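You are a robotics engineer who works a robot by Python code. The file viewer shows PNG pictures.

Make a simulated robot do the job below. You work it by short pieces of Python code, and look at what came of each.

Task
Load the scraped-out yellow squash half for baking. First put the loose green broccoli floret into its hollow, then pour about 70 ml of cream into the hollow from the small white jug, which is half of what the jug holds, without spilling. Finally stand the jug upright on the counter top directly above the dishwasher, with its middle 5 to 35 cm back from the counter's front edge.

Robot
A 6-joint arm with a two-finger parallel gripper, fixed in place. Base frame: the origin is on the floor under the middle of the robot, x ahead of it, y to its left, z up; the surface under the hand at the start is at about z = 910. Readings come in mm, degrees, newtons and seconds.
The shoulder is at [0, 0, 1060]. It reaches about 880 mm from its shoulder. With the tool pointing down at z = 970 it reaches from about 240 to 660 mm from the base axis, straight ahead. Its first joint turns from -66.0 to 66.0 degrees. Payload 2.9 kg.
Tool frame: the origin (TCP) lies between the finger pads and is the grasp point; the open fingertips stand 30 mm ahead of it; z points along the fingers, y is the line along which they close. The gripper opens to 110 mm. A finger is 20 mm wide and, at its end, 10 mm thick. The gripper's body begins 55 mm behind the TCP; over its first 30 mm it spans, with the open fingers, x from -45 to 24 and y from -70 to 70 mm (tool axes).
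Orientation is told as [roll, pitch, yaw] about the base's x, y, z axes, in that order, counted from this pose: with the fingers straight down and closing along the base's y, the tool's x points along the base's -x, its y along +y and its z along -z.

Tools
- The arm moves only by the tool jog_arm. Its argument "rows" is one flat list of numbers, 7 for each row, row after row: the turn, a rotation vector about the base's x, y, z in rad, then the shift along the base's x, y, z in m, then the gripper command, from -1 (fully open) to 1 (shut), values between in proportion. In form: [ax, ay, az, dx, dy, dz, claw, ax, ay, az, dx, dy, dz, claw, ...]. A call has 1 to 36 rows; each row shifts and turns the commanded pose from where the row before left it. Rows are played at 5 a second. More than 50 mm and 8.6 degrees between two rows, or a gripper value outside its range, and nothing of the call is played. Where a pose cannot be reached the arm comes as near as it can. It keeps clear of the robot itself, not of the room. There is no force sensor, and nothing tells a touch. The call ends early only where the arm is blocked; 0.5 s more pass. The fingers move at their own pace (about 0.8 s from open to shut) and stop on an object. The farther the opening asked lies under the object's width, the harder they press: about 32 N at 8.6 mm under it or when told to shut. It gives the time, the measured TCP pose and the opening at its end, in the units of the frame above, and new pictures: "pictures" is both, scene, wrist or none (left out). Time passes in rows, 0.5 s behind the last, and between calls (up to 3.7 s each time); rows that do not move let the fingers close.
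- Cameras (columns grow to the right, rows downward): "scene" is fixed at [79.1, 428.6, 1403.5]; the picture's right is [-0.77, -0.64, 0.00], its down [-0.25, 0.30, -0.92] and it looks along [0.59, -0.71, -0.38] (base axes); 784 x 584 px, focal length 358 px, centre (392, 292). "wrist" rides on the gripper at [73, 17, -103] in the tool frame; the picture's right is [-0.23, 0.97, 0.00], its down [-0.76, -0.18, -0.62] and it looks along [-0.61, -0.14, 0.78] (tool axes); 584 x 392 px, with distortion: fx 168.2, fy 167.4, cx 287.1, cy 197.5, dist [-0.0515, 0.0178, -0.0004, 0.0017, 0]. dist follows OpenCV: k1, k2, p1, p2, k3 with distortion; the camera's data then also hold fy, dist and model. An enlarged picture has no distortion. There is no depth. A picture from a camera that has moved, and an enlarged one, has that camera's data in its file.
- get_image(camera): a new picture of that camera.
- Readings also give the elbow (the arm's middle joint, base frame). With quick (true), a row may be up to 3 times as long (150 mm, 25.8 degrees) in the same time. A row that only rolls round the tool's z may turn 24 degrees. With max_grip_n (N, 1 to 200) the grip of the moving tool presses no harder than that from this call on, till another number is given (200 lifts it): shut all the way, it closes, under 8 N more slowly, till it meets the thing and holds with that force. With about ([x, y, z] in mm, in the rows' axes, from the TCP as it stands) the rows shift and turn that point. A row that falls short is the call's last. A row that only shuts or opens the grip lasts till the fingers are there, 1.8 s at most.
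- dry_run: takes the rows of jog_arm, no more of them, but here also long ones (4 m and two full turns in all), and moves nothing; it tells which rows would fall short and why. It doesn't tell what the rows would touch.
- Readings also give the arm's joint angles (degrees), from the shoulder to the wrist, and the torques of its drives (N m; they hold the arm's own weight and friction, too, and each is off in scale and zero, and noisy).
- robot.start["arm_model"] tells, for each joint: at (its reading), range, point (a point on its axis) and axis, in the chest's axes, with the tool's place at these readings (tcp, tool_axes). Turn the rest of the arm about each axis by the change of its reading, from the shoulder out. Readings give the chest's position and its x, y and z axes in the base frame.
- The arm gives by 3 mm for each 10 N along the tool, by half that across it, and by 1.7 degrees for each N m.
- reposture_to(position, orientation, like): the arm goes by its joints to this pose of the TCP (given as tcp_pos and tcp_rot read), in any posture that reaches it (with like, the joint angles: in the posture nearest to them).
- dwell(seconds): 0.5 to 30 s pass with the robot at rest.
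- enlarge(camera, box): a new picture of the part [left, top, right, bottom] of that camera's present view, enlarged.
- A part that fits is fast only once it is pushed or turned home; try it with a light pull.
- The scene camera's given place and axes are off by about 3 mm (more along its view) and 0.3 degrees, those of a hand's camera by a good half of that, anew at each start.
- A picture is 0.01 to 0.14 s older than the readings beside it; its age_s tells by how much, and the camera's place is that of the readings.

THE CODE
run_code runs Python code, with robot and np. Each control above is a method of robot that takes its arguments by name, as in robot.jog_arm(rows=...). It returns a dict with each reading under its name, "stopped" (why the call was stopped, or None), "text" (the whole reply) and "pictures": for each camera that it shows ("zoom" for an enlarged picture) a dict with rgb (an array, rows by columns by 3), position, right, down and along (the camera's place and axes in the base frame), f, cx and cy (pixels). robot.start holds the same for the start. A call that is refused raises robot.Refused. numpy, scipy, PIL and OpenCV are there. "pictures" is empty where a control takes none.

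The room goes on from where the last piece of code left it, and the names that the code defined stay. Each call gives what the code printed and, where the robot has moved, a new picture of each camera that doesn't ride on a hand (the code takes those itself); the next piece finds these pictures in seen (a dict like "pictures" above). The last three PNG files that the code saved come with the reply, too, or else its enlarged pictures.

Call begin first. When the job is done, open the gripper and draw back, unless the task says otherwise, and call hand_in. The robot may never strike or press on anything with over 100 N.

Request:
begin()

```text
The code runs in /workdir/runs/start0.
time_s: 0.0
tcp_pos: [353.6, -129.2, 1273.8]
tcp_rot: [0.0, 0.1, -0.1]
gripper_width: 110.2
joint angles: [20.3, 5.9, 0.0, 79.9, -0.1, 94.2, -20.2]
joint torques: [-0.13, -8.27, -0.27, -5.31, -0.01, 0.03, 0.03]
elbow: [63.6, -22.7, 1424.1]
chest position: [-0.6, 0.4, 1059.9]
chest axes: [[1.0, 0.0002, 0.0], [-0.0002, 1.0, 0.0], [0.0, 0.0, 1.0]]
at 0 s; pictures: scene
```

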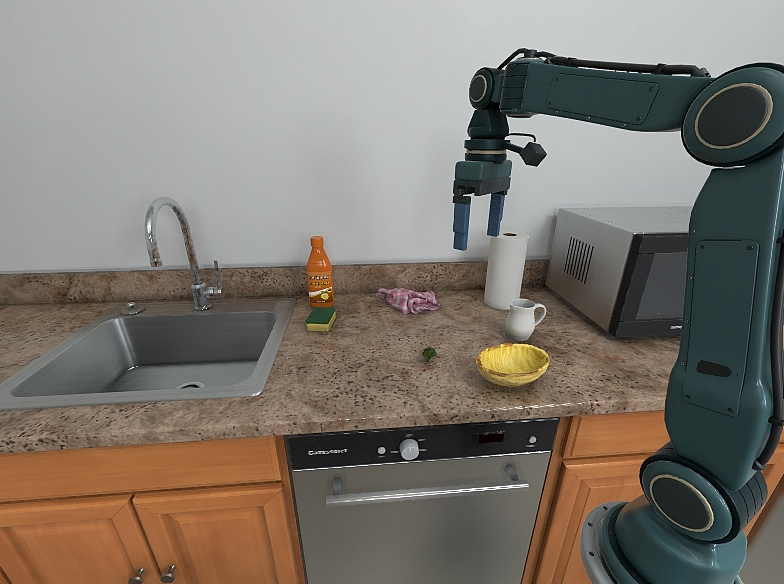

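```python
from PIL import Image
import cv2
print({k:v for k,v in robot.start.items() if k not in('pictures','text')})
print({k:v for k,v in robot.start['pictures']['scene'].items() if k!='rgb'})
z=robot.enlarge(camera='scene',box=[400,270,570,400])
Image.fromarray(z['pictures']['zoom']['rgb']).save('z1.png')
print(z['text'])
w=robot.get_image(camera='wrist')
print({k:v for k,v in w['pictures']['wrist'].items() if k!='rgb'})
Image.fromarray(w['pictures']['wrist']['rgb']).resize((1168,784),Image.LANCZOS).save('w.png')
```

```text
{'stopped': None, 'time_s': 0.0, 'tcp_pos': [353.6, -129.2, 1273.8], 'tcp_rot': [0.0, 0.1, -0.1], 'gripper_width': 110.2, 'joint angles': [20.3, 5.9, 0.0, 79.9, -0.1, 94.2, -20.2], 'joint torques': [-0.13, -8.27, -0.27, -5.31, -0.01, 0.03, 0.03], 'elbow': [63.6, -22.7, 1424.1], 'chest position': [-0.6, 0.4, 1059.9], 'chest axes': [[1.0, 0.0002, 0.0], [-0.0002, 1.0, 0.0], [0.0, 0.0, 1.0]], 'arm_model': {'at': [20.26, 5.88, 0.0, 79.89, -0.07, 94.22, -20.2], 'range': [[-64.0, 64.0], [-84.0, 118.0], [0.0, 0.0], [2.0, 147.0], [-84.0, 84.0], [-115.0, 115.0], [-172.0, 172.0]], 'point': [[0.0, 0.0, -119.0], [0.0, 0.0, 0.0], [10.6, -3.9, 109.6], [62.4, -23.0, 362.3], [296.4, -109.4, 409.9], [353.1, -130.2, 414.4], [353.1, -130.2, 348.4]], 'axis': [[0.0, 0.0, -1.0], [0.3462, 0.9381, 0.0], [0.0, 0.0, 0.0], [0.3462, 0.9381, 0.0], [0.0693, -0.0256, -0.9973], [0.345, 0.9386, -0.0001], [0.0002, -0.0002, -1.0]], 'slides': [False, False, False, False, False, False, False], 'tcp': [353.1, -130.3, 213.4], 'tool_axes': [[-1.0, -0.0003, -0.0002], [-0.0003, 1.0, -0.0002], [0.0002, -0.0002, -1.0]]}}
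{'position': array([  79.1,  428.6, 1403.5]), 'right': array([-0.7695, -0.6387,  0.    ]), 'down': array([-0.2454,  0.2956, -0.9233]), 'along': array([ 0.5896, -0.7104, -0.3842]), 'f': 358.1, 'cx': 392.0, 'cy': 292.0, 'age_s': 0.034}
4.49 times; it has an f, cx and cy of its own
{'position': array([ 280.8, -111.6, 1376.8]), 'right': array([ 0.226 ,  0.9742, -0.001 ]), 'down': array([ 0.7621, -0.1761,  0.6231]), 'along': array([ 0.6068, -0.1416, -0.7821]), 'f': 168.2, 'cx': 287.1, 'cy': 197.5, 'fy': 167.4, 'dist': array([-0.0515,  0.0178, -0.0004,  0.0017,  0.    ]), 'model': 'radial', 'age_s': 0.052}
at 0 s; pictures: z1.png, w.png
```

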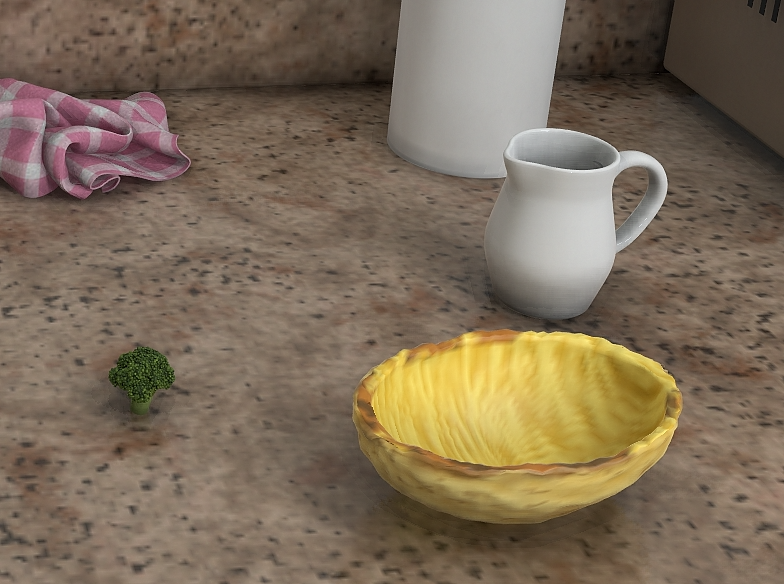

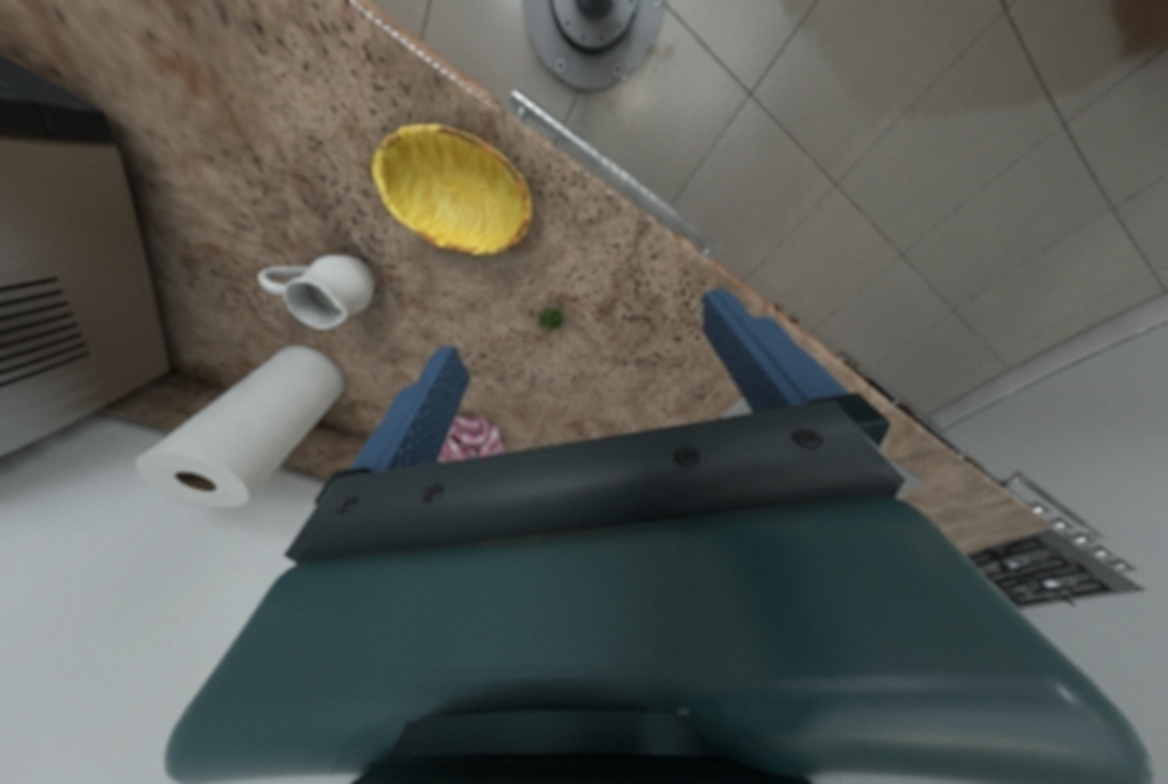

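```python
from scipy.spatial.transform import Rotation as Rot
from PIL import ImageDraw
np.set_printoptions(precision=1,suppress=True)
def ray(p,u,v):
    if 'dist' in p and p.get('dist') is not None and np.any(p['dist']):
        K=np.array([[p['f'],0,p['cx']],[0,p.get('fy',p['f']),p['cy']],[0,0,1]])
        x,y=cv2.undistortPointsIter(np.array([[[u,v]]],float),K,np.array(p['dist']),None,None,(3,100,1e-9))[0,0]
    else:
        x=(u-p['cx'])/p['f'];y=(v-p['cy'])/p.get('fy',p['f'])
    d=x*np.array(p['right'])+y*np.array(p['down'])+np.array(p['along'])
    return np.array(p['position'],float),d/np.linalg.norm(d)
def onz(p,u,v,z):
    o,d=ray(p,u,v);return o+d*(z-o[2])/d[2]
def proj(p,X):
    X=np.atleast_2d(X)-np.array(p['position'])
    c=np.stack([X@p['right'],X@p['down'],X@p['along']],1)
    x=c[:,0]/c[:,2];y=c[:,1]/c[:,2]
    if 'dist' in p and p.get('dist') is not None:
        k1,k2,p1,p2,k3=p['dist'];r2=x*x+y*y;s=1+k1*r2+k2*r2**2+k3*r2**3
        x,y=x*s+2*p1*x*y+p2*(r2+2*x*x),y*s+p1*(r2+2*y*y)+2*p2*x*y
    return np.stack([x*p['f']+p['cx'],y*p.get('fy',p['f'])+p['cy']],1)
def tri(*obs):
    A=np.zeros((3,3));b=np.zeros(3);rs=[]
    for p,u,v in obs:
        o,d=ray(p,u,v);M=np.eye(3)-np.outer(d,d);A+=M;b+=M@o;rs.append((o,M))
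    X=np.linalg.solve(A,b)
    return X,[round(float(np.linalg.norm(M@(X-o))),1) for o,M in rs]
S0=robot.start['pictures']['scene'];Z0=z['pictures']['zoom'];W0=w['pictures']['wrist']
print({k:v for k,v in Z0.items() if k!='rgb'})
print('broc',tri((Z0,142,375),(W0,275.5,159.5)))
print('squash',tri((Z0,518,400),(W0,226,94.5)))
print('jug rim',tri((Z0,563,150),(W0,157,151)))
print('spout',tri((Z0,505,155),(W0,164,164)))
for uv in [(0,451),(275,421),(560,405),(660,397)]: print('edge',onz(S0,*uv,910))
z2=robot.enlarge(camera='wrist',box=[110,45,300,185])
Image.fromarray(z2['pictures']['zoom']['rgb']).save('z2.png')
z3=robot.enlarge(camera='scene',box=[485,285,565,350])
Image.fromarray(z3['pictures']['zoom']['rgb']).save('z3.png')
z4=robot.enlarge(camera='scene',box=[220,350,620,584])
Image.fromarray(z4['pictures']['zoom']['rgb']).save('z4.png')
```

```text
{'position': array([  79.1,  428.6, 1403.5]), 'right': array([-0.8, -0.6,  0. ]), 'down': array([-0.2,  0.3, -0.9]), 'along': array([ 0.6, -0.7, -0.4]), 'f': 1608.9, 'cx': -25.8, 'cy': 98.8, 'age_s': 0.034}
broc (array([ 478.1, -191.5,  940.1]), [0.1, 0.1])
squash (array([ 297.1, -246.7,  972.1]), [1.8, 1.8])
jug rim (array([ 357. , -433.8, 1021.7]), [0.9, 0.9])
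spout (array([ 398.6, -462.8,  996. ]), [0.6, 0.6])
edge [901.2 503.2 910. ]
edge [597.3 156.5 910. ]
edge [ 189.5 -241.1  910. ]
edge [  35.2 -401.6  910. ]
at 0 s; pictures: z2.png, z3.png, z4.png
```

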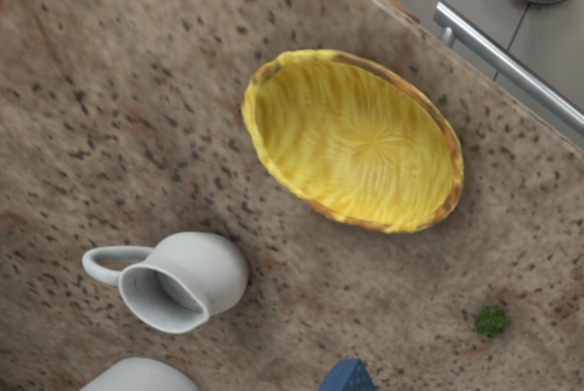

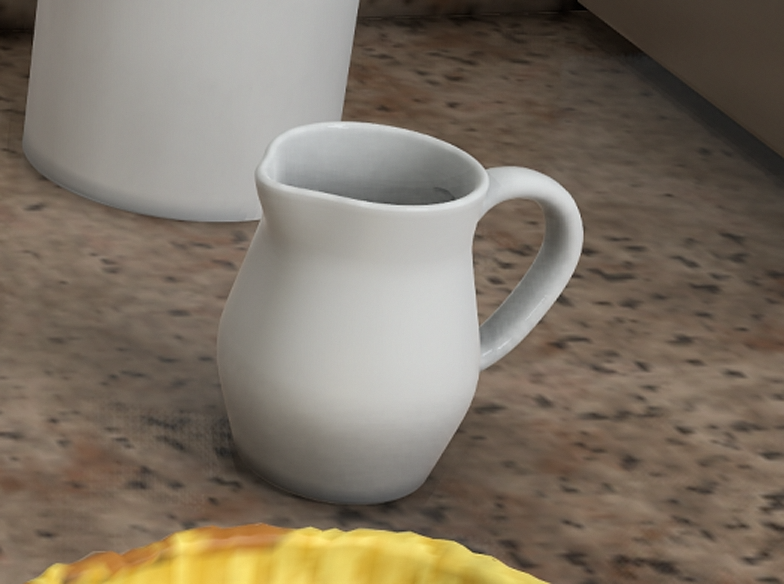

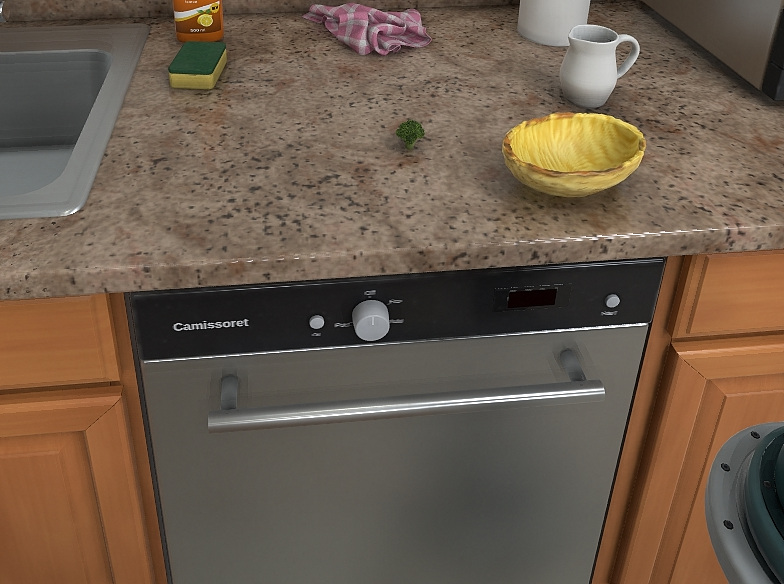

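```python
print('roll top',tri((S0,509,235),(W0,98,241)))
print('roll base front',onz(Z0,470,178,910),onz(Z0,388,140,910))
print('mw corners',onz(S0,545,286,915),onz(S0,613,338,915))
print('mw top front', tri((S0,634,234),(W0,0,30)))
print('jug base front',onz(Z0,548,320,910))
R0=np.diag([-1.,1,-1])
def Rof(rpy): return Rot.from_euler('xyz',rpy,degrees=True).as_matrix()@R0
def rpyof(R): return Rot.from_matrix(R@R0).as_euler('xyz',degrees=True)
AM=robot.start['arm_model'];CH=np.array(robot.start['chest position'])
def fk(q,allp=False):
    R=np.eye(3);t=np.zeros(3);pts=[]
    for i in range(7):
        a=np.array(AM['axis'][i],float);p=np.array(AM['point'][i],float)
        pts.append(R@p+t+CH)
        if np.linalg.norm(a)<.5: continue
        Ri=Rot.from_rotvec(a/np.linalg.norm(a)*np.radians(q[i]-AM['at'][i])).as_matrix()
        t=t+R@(p-Ri@p);R=R@Ri
    P=R@np.array(AM['tcp'])+t+CH;RR=R@np.array(AM['tool_axes']).T
    return (P,RR,pts) if allp else (P,RR)
from scipy.optimize import least_squares
IDX=[0,1,3,4,5,6]
LO=np.array([AM['range'][i][0] for i in IDX]);HI=np.array([AM['range'][i][1] for i in IDX])
def ik(P,R,q0=None):
    q0=np.array(AM['at'] if q0 is None else q0,float)
    def f(x):
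        q=np.zeros(7);q[IDX]=x;p,r=fk(q)
        return np.r_[p-P,200*Rot.from_matrix(r@R.T).as_rotvec()]
    s=least_squares(f,np.clip(q0[IDX],LO+.1,HI-.1),bounds=(LO,HI))
    q=np.zeros(7);q[IDX]=s.x
    return q,np.linalg.norm(s.fun)
class St: pass
st=St();st.P=np.array(robot.start['tcp_pos']);st.R=Rof(robot.start['tcp_rot']);st.g=-1.;st.last=robot.start
def claw(wd): return float(np.clip(1-2*wd/110,-1,1))
def mkrows(poses,P=None,R=None):
    P=st.P if P is None else P;R=st.R if R is None else R
    rows=[]
    for p,r,g in poses:
        rows+=list(Rot.from_matrix(r@R.T).as_rotvec())+list((np.array(p)-P)/1000)+[g];P=np.array(p,float);R=r
    return [float(x) for x in rows]
def interp(P0,Ra,P1,Rb,g,v=25,wv=5,smooth=True,nmin=1):
    P1=np.array(P1,float);rv=Rot.from_matrix(Rb@Ra.T).as_rotvec()
    k=1.57 if smooth else 1
    n=max(nmin,int(np.ceil(k*max(np.linalg.norm(P1-P0)/v,np.degrees(np.linalg.norm(rv))/wv))))
    out=[]
    for i in range(1,n+1):
        s=(1-np.cos(np.pi*i/n))/2 if smooth else i/n
        out.append((P0+(P1-P0)*s,Rot.from_rotvec(rv*s).as_matrix()@Ra,g))
    return out
def show(r):
    print('t',r['time_s'],'pos',r['tcp_pos'],'rot',r['tcp_rot'],'w',r['gripper_width'],'q',r['joint angles'],'stopped',r['stopped'])
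def play(poses,quiet=False,**kw):
    for i in range(0,len(poses),36):
        ch=poses[i:i+36]
        r=robot.jog_arm(rows=mkrows(ch),**kw);st.last=r
        st.P=np.array(ch[-1][0],float);st.R=ch[-1][1];st.g=ch[-1][2]
        err=np.linalg.norm(np.array(r['tcp_pos'])-st.P)
        if r['stopped'] or err>8:
            print('!!!',r['text']);st.P=np.array(r['tcp_pos']);st.R=Rof(r['tcp_rot']);raise RuntimeError('stopped')
    if not quiet: show(r)
    return r
def move(P=None,R=None,g=None,v=40,wv=7,**kw):
    P=st.P if P is None else P;R=st.R if R is None else R;g=st.g if g is None else g
    return play(interp(st.P,st.R,P,R,g,v,wv),**kw)
def dry(P,R):
    print(robot.dry_run(rows=mkrows([(P,R,st.g)]))['text'])
def snap(cam,box=None,name=None):
    if box is None: p=robot.get_image(camera=cam)['pictures'][cam]
    else: p=robot.enlarge(camera=cam,box=[int(round(b)) for b in box])['pictures']['zoom']
    if name: Image.fromarray(p['rgb']).save(name)
    return p
def look(cam,X,half,name=None):
    p=snap(cam);u,v=proj(p,X)[0];H,Wd=p['rgb'].shape[:2];hw=half*Wd/H
    u=np.clip(u,hw,Wd-hw);v=np.clip(v,half,H-half)
    return snap(cam,[u-hw,v-half,u+hw,v+half],name)
print(fk(AM['at']))
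dry([400,-330,1200],Rof([0,0,-45]))
```

```text
roll top (array([ 485. , -609.7, 1148.5]), [0.4, 0.4])
roll base front [ 470.1 -596.7  910. ] [ 545.4 -620.6  910. ]
mw corners [ 430.1 -880.6  915. ] [ 159.9 -607.7  915. ]
mw top front (array([ 184.5, -307.3, 1234.6]), [44.0, 44.0])
jug base front [ 350.8 -438.   910. ]
(array([ 352.5, -129.9, 1273.3]), array([[-1., -0.,  0.],
       [-0.,  1., -0.],
       [-0., -0., -1.]]))
every row is in reach
at 0 s; pictures: scene
```

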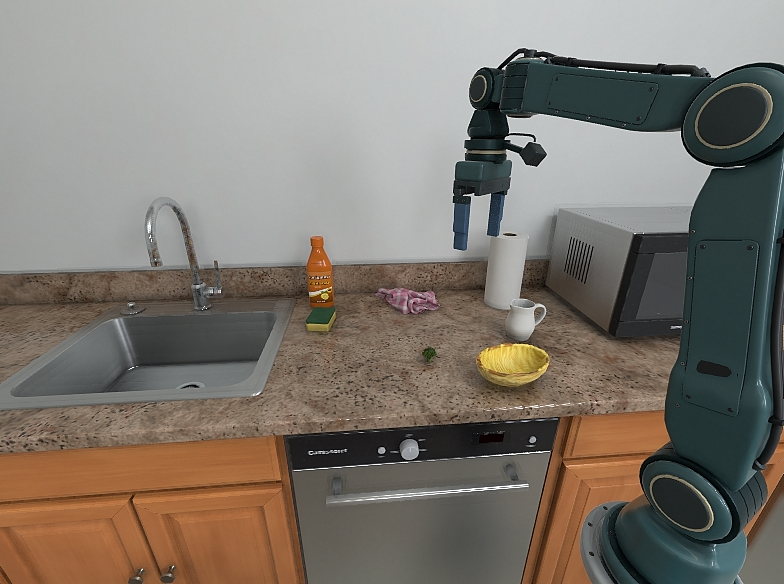

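```python
move([370,-300,1200],Rof([0,0,-45]))
move([370,-300,1110])
V1=snap('wrist');Image.fromarray(V1['rgb']).resize((1168,784),Image.LANCZOS).save('a.png')
V1j=look('wrist',[362,-450,965],45,'b.png')
V1s=look('wrist',[297,-247,950],65,'c.png')
```

```text
t 2.6 pos [369.4, -302.0, 1199.8] rot [-0.1, -0.2, -44.7] w 110.2 q [38.8, 21.6, 0.0, 72.0, 2.9, 86.3, 3.2] stopped None
t 3.9 pos [369.7, -301.2, 1109.7] rot [-0.1, -0.2, -44.7] w 110.2 q [39.1, 23.2, 0.0, 86.0, 0.6, 70.7, 5.1] stopped None
at 4 s; pictures: scene, a.png, b.png, c.png
```

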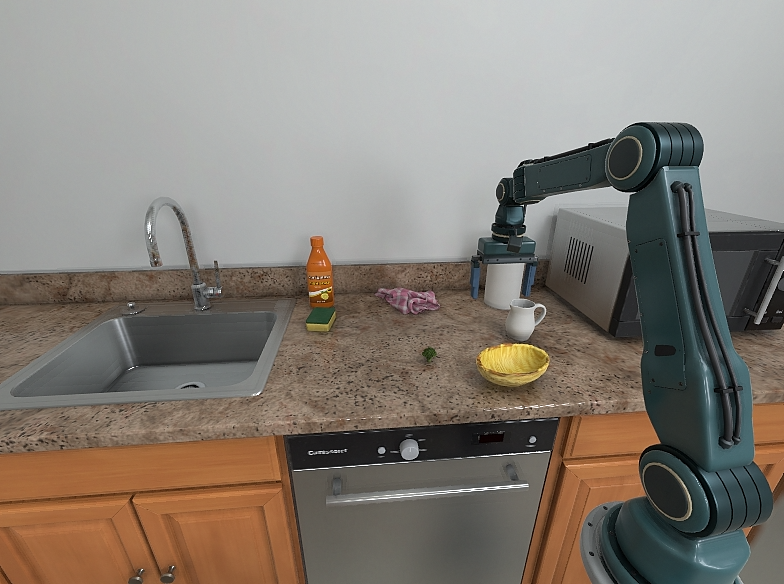

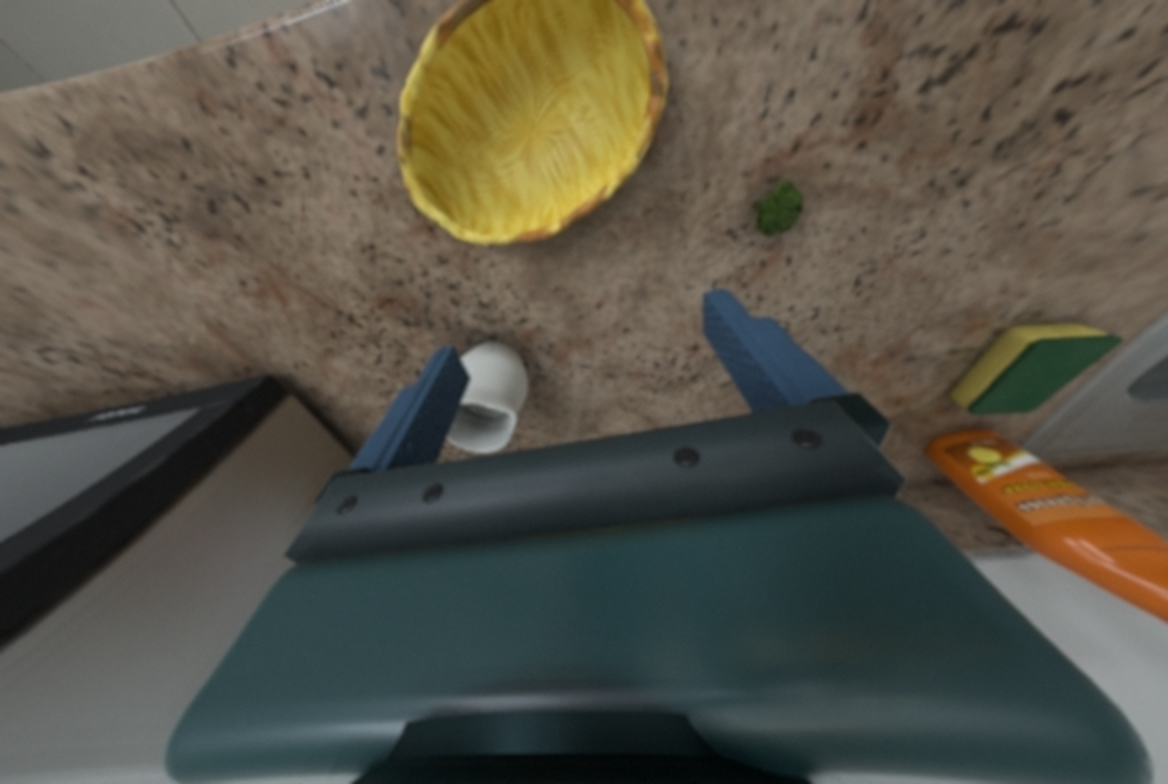

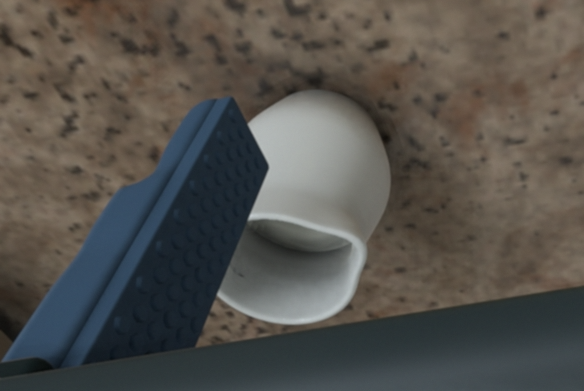

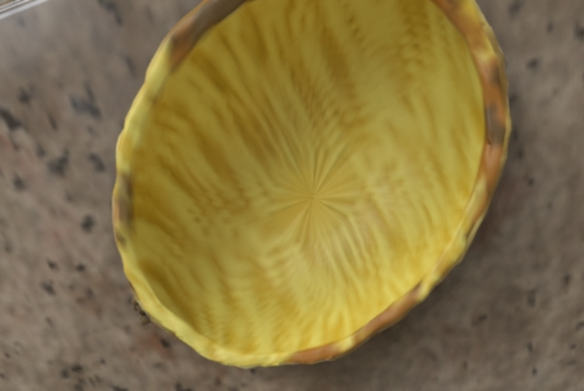

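```python
move([365,-400,1100],Rof([0,0,-50]))
V2j=look('wrist',[362,-450,965],60,'a.png')
move([385,-480,1090],Rof([0,8,-50]))
V3j=look('wrist',[362,-450,965],75,'b.png')
V3=snap('wrist');Image.fromarray(V3['rgb']).resize((1168,784),Image.LANCZOS).save('c.png')
print(V2j['position'],V3j['position'])
```

```text
t 5.2 pos [365.7, -399.6, 1099.0] rot [0.0, 0.1, -49.7] w 110.2 q [47.6, 34.2, 0.0, 69.6, 0.2, 76.2, 2.0] stopped None
t 6.5 pos [383.3, -480.9, 1088.6] rot [0.1, 7.7, -49.7] w 110.2 q [51.3, 62.8, 0.0, 16.7, -0.3, 108.3, -1.4] stopped None
[ 332.2 -333.5 1203.2] [ 359.9 -426.  1200.5]
at 6 s; pictures: scene, a.png, b.png, c.png
```

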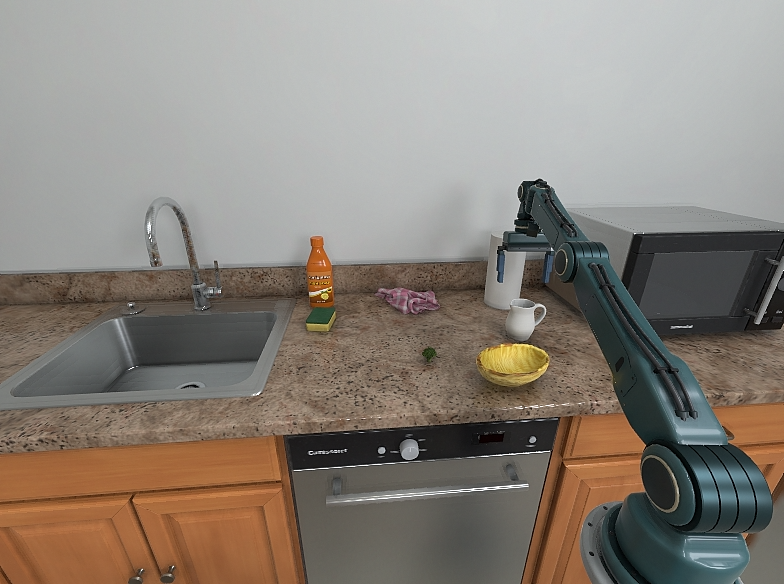

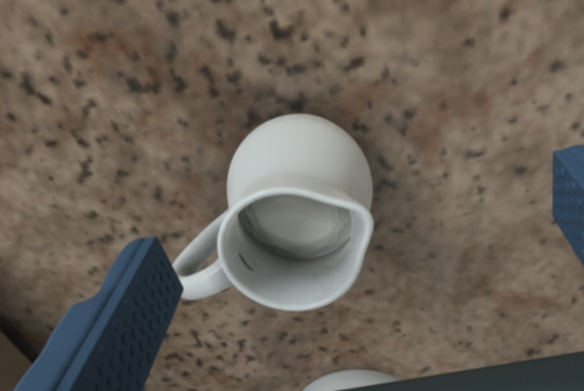

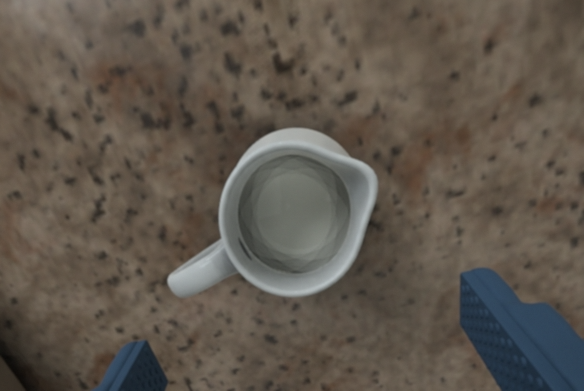

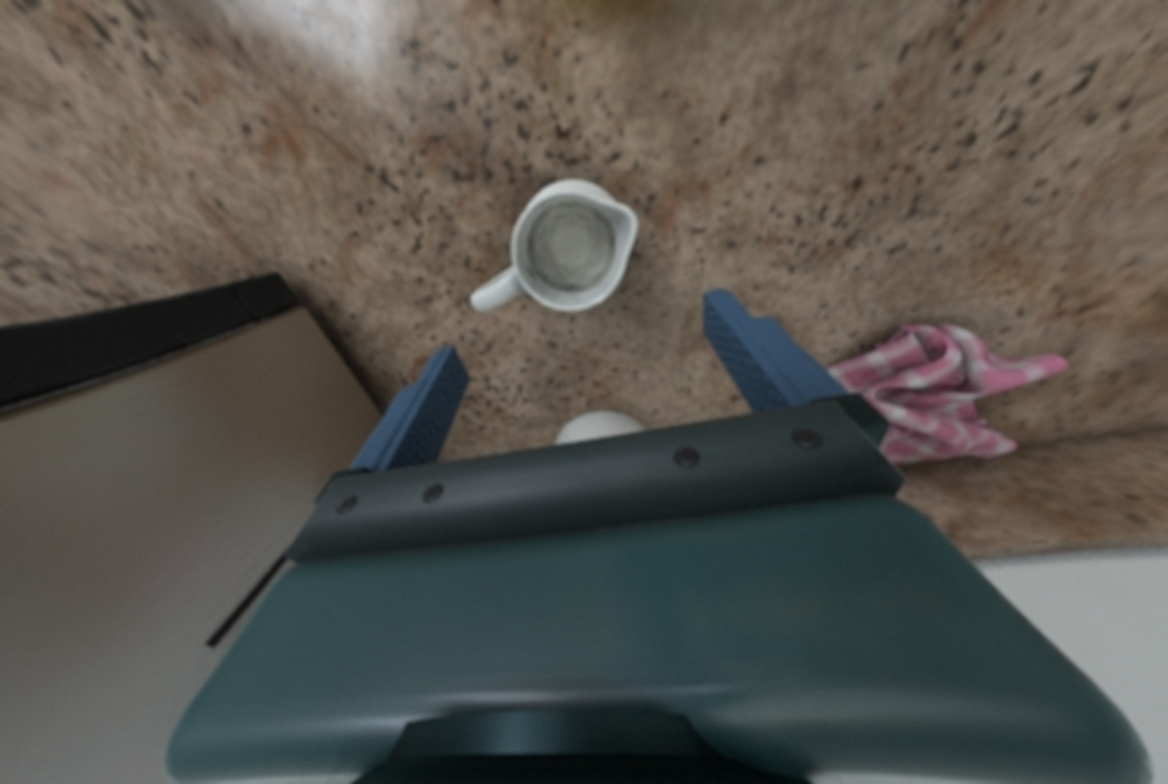

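```python
V3z=look('wrist',[362,-450,985],40)
def up(p,name,k=2,gain=None):
    im=Image.fromarray(p['rgb']);im=im.resize((int(im.width*k),int(im.height*k)),Image.BICUBIC)
    if gain is not None:
        a=np.array(im).astype(float);a=np.clip((a-gain[0])*255/(gain[1]-gain[0]),0,255);im=Image.fromarray(a.astype('uint8'))
    im.save(name);return im
up(V3z,'a.png',2,(40,200));up(V2j,'b.png',2)
Z3=z3['pictures']['zoom']
print('spout',tri((V3j,375,174),(V2j,372,217),(V1j,364,243),(Z3,259,178)))
```

```text
spout (array([ 386. , -420.3, 1012.7]), [1.3, 1.2, 2.6, 2.5])
at 6 s; pictures: a.png, b.png
```

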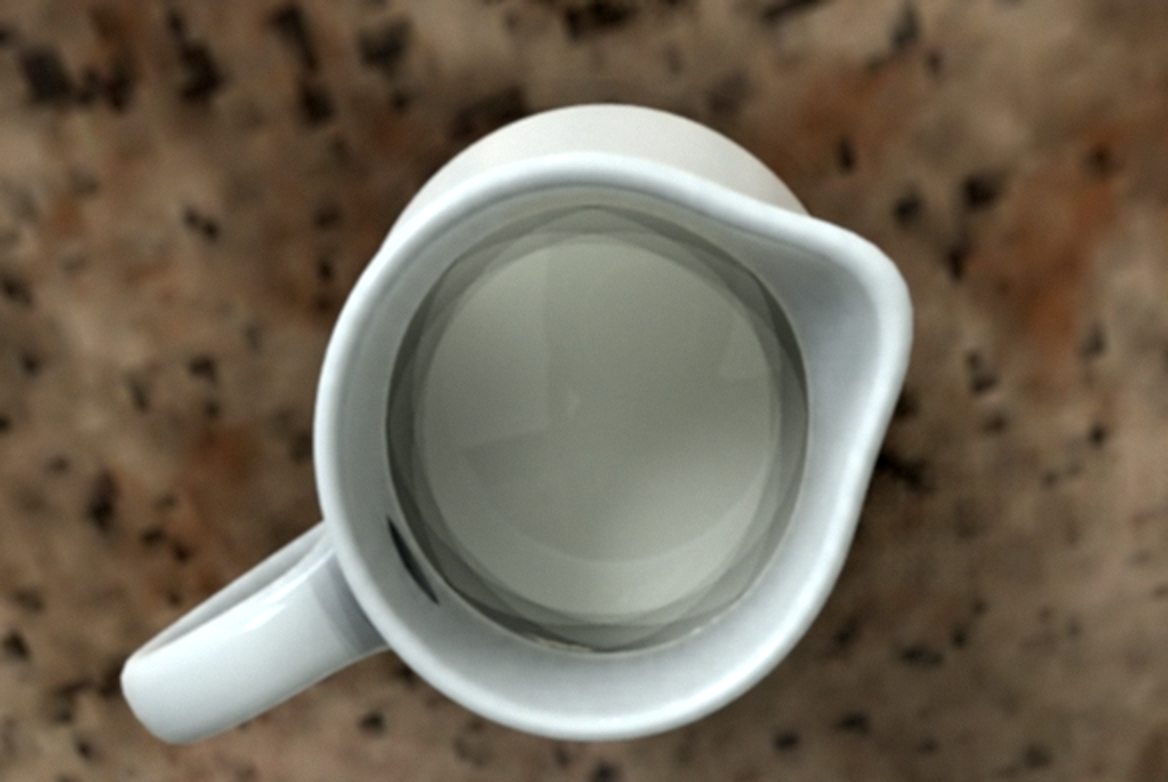

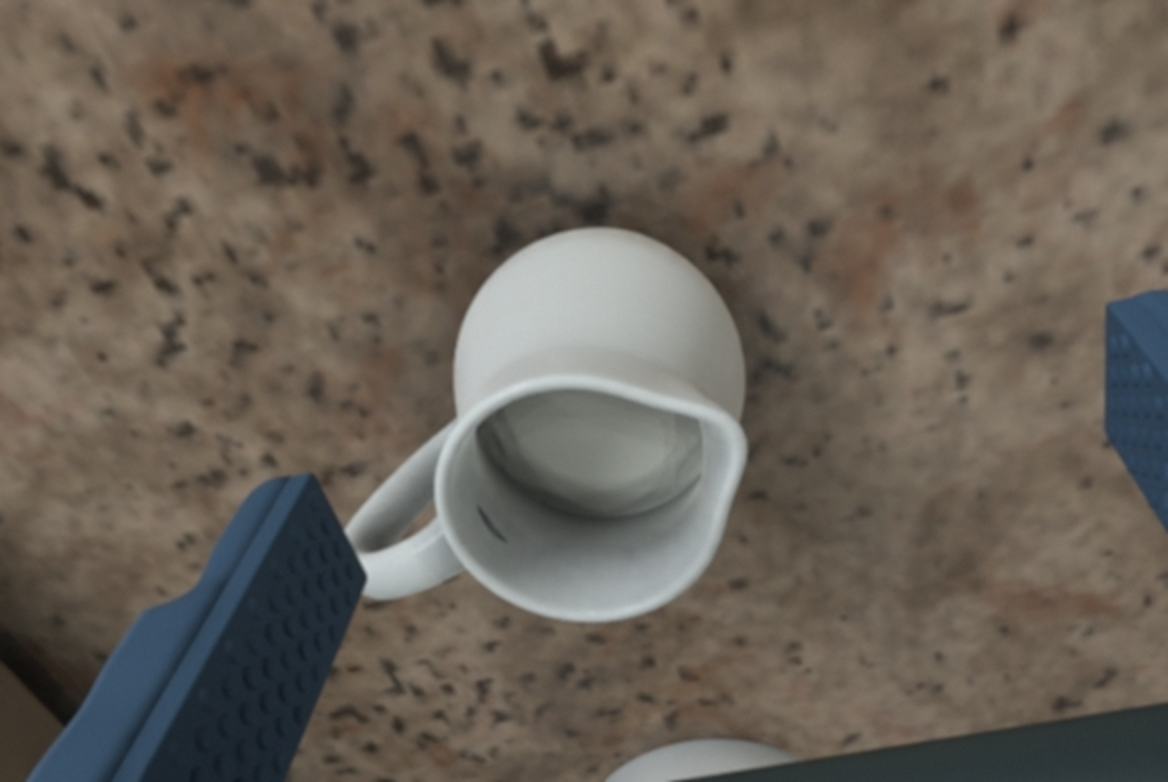

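```python
move([385,-470,1060],Rof([0,0,-50]))
V4z=look('wrist',[365,-447,985],48);up(V4z,'a.png',2,(40,200))
move([420,-420,1070],Rof([0,0,-70]))
V5z=look('wrist',[365,-447,975],55);up(V5z,'b.png',2,(40,200))
move([335,-470,1070],Rof([0,0,-45]))
V6z=look('wrist',[365,-447,975],55);up(V6z,'c.png',2,(40,200))
print(V4z['position'],V5z['position'],V6z['position'])
```

```text
t 7.7 pos [385.4, -470.7, 1059.4] rot [-0.1, -0.1, -49.6] w 110.2 q [50.7, 48.7, 0.0, 50.4, -0.2, 80.9, -0.9] stopped None
t 9.1 pos [419.9, -421.4, 1069.4] rot [-0.1, -0.1, -69.8] w 110.2 q [44.9, 45.2, 0.0, 55.2, 1.1, 79.6, 24.0] stopped None
t 10.8 pos [334.7, -470.9, 1070.9] rot [0.2, -0.3, -44.8] w 110.2 q [54.8, 41.6, 0.0, 61.8, -1.2, 76.3, -8.9] stopped None
[ 351.9 -404.5 1161.6] [ 411.3 -345.9 1172.6] [ 294.7 -406.5 1173. ]
at 11 s; pictures: scene, a.png, b.png, c.png
```

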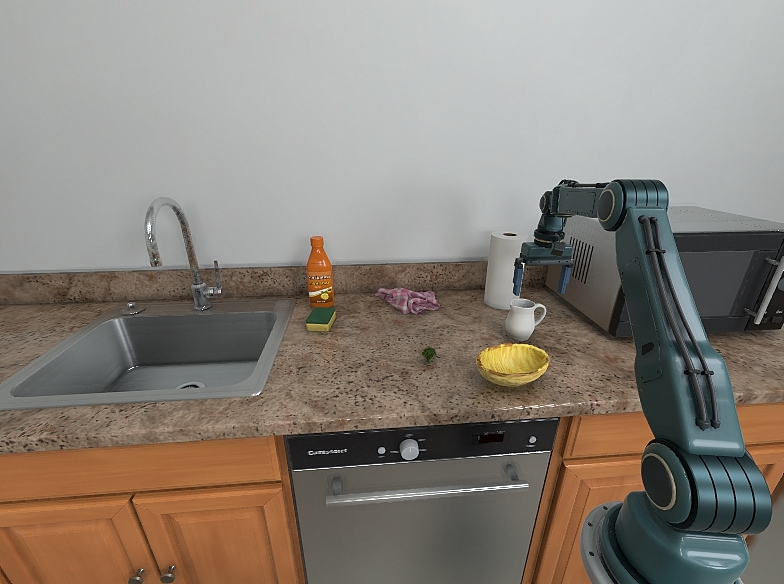

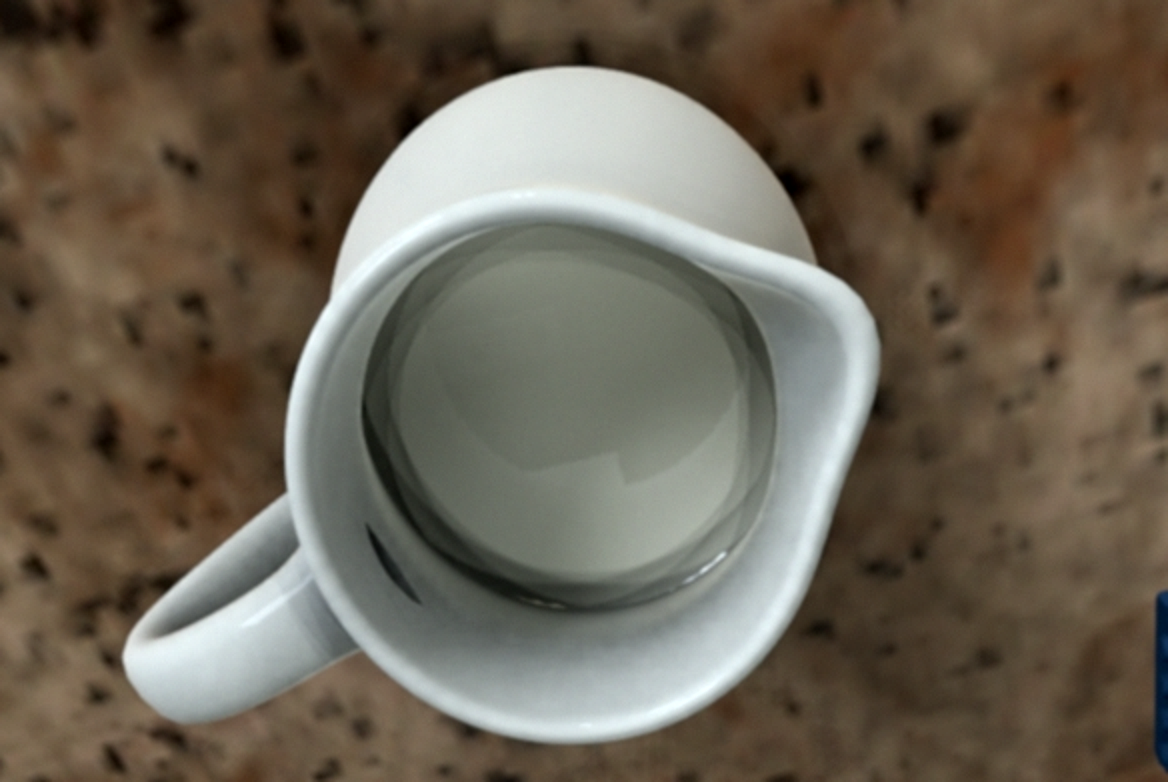

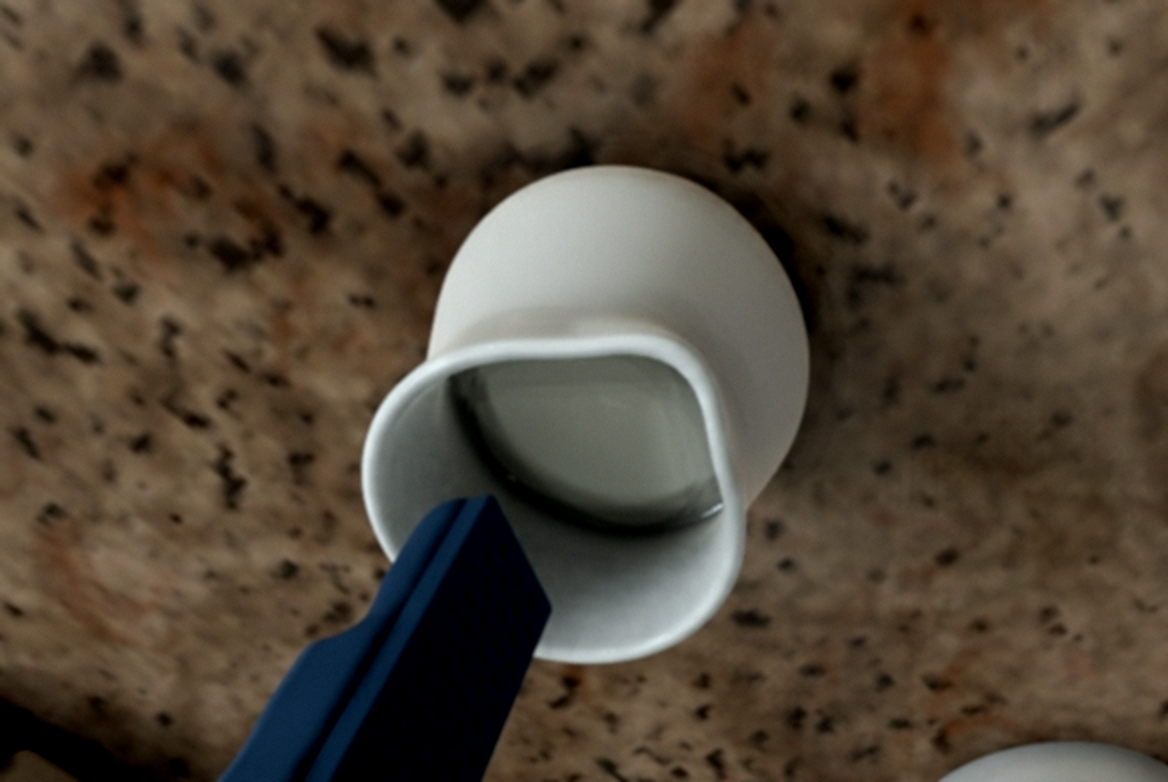

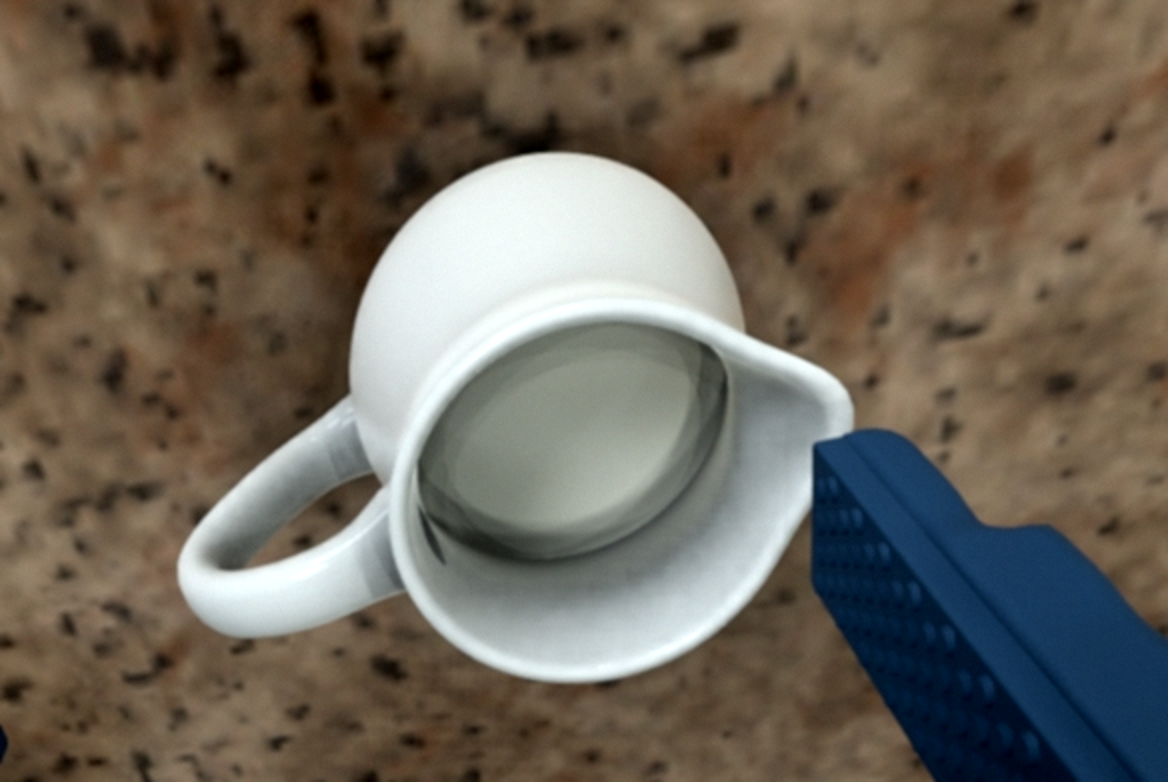

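```python
def fitcirc(obs,x0,fix=None):
    def f(x):
        out=[]
        for p,pts,k in obs:
            for u,v in pts:
                X=onz(p,u/k,v/k,x[2]);out.append(np.hypot(X[0]-x[0],X[1]-x[1])-x[3])
        if fix is not None: out+=[3*(x[0]-fix[0]),3*(x[1]-fix[1])]
        return np.array(out)
    s=least_squares(f,x0);return s.x,np.round(np.sqrt(np.mean(s.fun**2)),2)
rim=[(V3z,[(315,440),(322,370),(345,305),(480,178),(590,153),(600,741),(500,724),(420,679),(700,722),(790,650)],2),
(V2j,[(435,490),(453,555),(500,598),(600,622),(690,588),(470,410),(520,383)],2),
(V4z,[(285,440),(300,360),(400,235),(530,187),(580,743),(450,715),(700,712),(790,620)],2),
(V5z,[(362,470),(385,400),(380,540),(600,663),(690,635)],2),
(V6z,[(390,510),(430,630),(560,683),(700,640),(420,400),(500,325)],2)]
print('rim',fitcirc(rim,[365,-447,1010,30]))
liq=[(V3z,[(387,420),(590,205),(808,420),(600,652),(450,270),(750,270),(450,590),(750,590)],2),
(V2j,[(478,435),(520,490),(600,518),(680,498)],2),
(V4z,[(362,410),(400,525),(480,590),(570,611),(680,590),(760,500),(776,420)],2),
(V5z,[(450,390),(490,480),(560,522),(640,537),(700,525)],2),
(V6z,[(420,485),(460,543),(540,562),(640,530),(710,460),(728,390)],2)]
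print('liq',fitcirc(liq,[365,-447,980,25]))
disc=[(V3z,[(418,420),(600,238),(778,420),(600,615)],2),
(V2j,[(510,440),(600,483),(670,455)],2),
(V4z,[(395,400),(560,250),(745,410),(570,575),(440,510),(700,520)],2),
(V5z,[(490,400),(540,475),(630,500)],2),
(V6z,[(455,460),(540,530),(650,480),(697,380)],2)]
print('disc',fitcirc(disc,[365,-447,980,25]))
print('spout outer',tri((V3z,897/2,268/2),(V4z,865/2,305/2),(V6z,850/2,395/2),(V5z,690/2,348/2),(V2j,742/2,432/2)))
print('handle',tri((V3z,140/2,717/2),(V4z,150/2,700/2),(V6z,198/2,615/2)))
# counter height from texture
sift=cv2.SIFT_create(contrastThreshold=0.01)
def match3d(a,b,thr=1.0):
    ka,da=sift.detectAndCompute(cv2.cvtColor(a['rgb'],cv2.COLOR_RGB2GRAY),None);kb,db=sift.detectAndCompute(cv2.cvtColor(b['rgb'],cv2.COLOR_RGB2GRAY),None)
    out=[]
    for m,n in cv2.BFMatcher().knnMatch(da,db,k=2):
        if m.distance<.7*n.distance:
            X,e=tri((a,*ka[m.queryIdx].pt),(b,*kb[m.trainIdx].pt))
            if max(e)<thr: out.append(np.r_[X,e[0]])
    return np.array(out)
for a,b in [(V5z,V6z),(V2j,V3j),(V5z,V3j),(V6z,V3j),(V2j,V6z)]:
    M=match3d(a,b,2);print(len(M),np.percentile(M[:,2],[25,50,75]),np.median(M[:,3]))
```

```text
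rim (array([ 365.2, -453.6, 1007.6,   31.1]), np.float64(0.56))
liq (array([ 365.6, -454. ,  968.9,   28.4]), np.float64(1.25))
disc (array([ 365.6, -453.7,  964.4,   23.2]), np.float64(2.1))
spout outer (array([ 386.1, -420.2, 1008.1]), [1.2, 0.7, 1.5, 0.9, 2.0])
handle (array([ 325.7, -513.2,  985.9]), [1.0, 0.6, 0.5])
135 [908.8 909.1 909.5] 0.2
528 [907.8 908.2 908.8] 0.4
362 [904.3 904.8 905.5] 0.3
247 [907.2 907.8 908.7] 0.9
241 [911.9 912.1 912.5] 0.5
at 11 s; pictures: none, as the robot has not moved
```

```python
move([340,-380,1110],Rof([0,0,-45]))
ZS=snap('scene',[495,292,555,346]);im=up(ZS,'a.png',1.6);print(ZS['rgb'].shape,ZS['f'])
JX=np.array([365.3,-453.7])
def circ(c,r,z,n=90):
    t=np.linspace(0,2*np.pi,n);return np.c_[c[0]+r*np.cos(t),c[1]+r*np.sin(t),np.full(n,z)]
def overlay(p,curves,name,k=2,gain=None):
    im=up(p,name,k,gain);d=ImageDraw.Draw(im)
    for X,col in curves:
        for u,v in (proj(p,X)+0.0)*k: d.ellipse([u-1,v-1,u+1,v+1],fill=col)
    im.save(name)
cs=[(circ(JX,31.1,1007.6),'red'),(circ(JX,28.4,968.9),'blue'),(circ(JX,39,945),'green')]
overlay(ZS,cs,'a.png',1.6);overlay(V4z,cs,'b.png',2,(40,200));overlay(V6z,cs,'c.png',2,(40,200))
```

```text
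t 12.0 pos [340.6, -382.0, 1110.1] rot [0.2, -0.1, -44.9] w 110.2 q [48.3, 28.8, 0.0, 77.0, -0.3, 74.2, -3.2] stopped None
(584, 784, 3) 3873.2
at 12 s; pictures: scene, a.png, b.png, c.png
```

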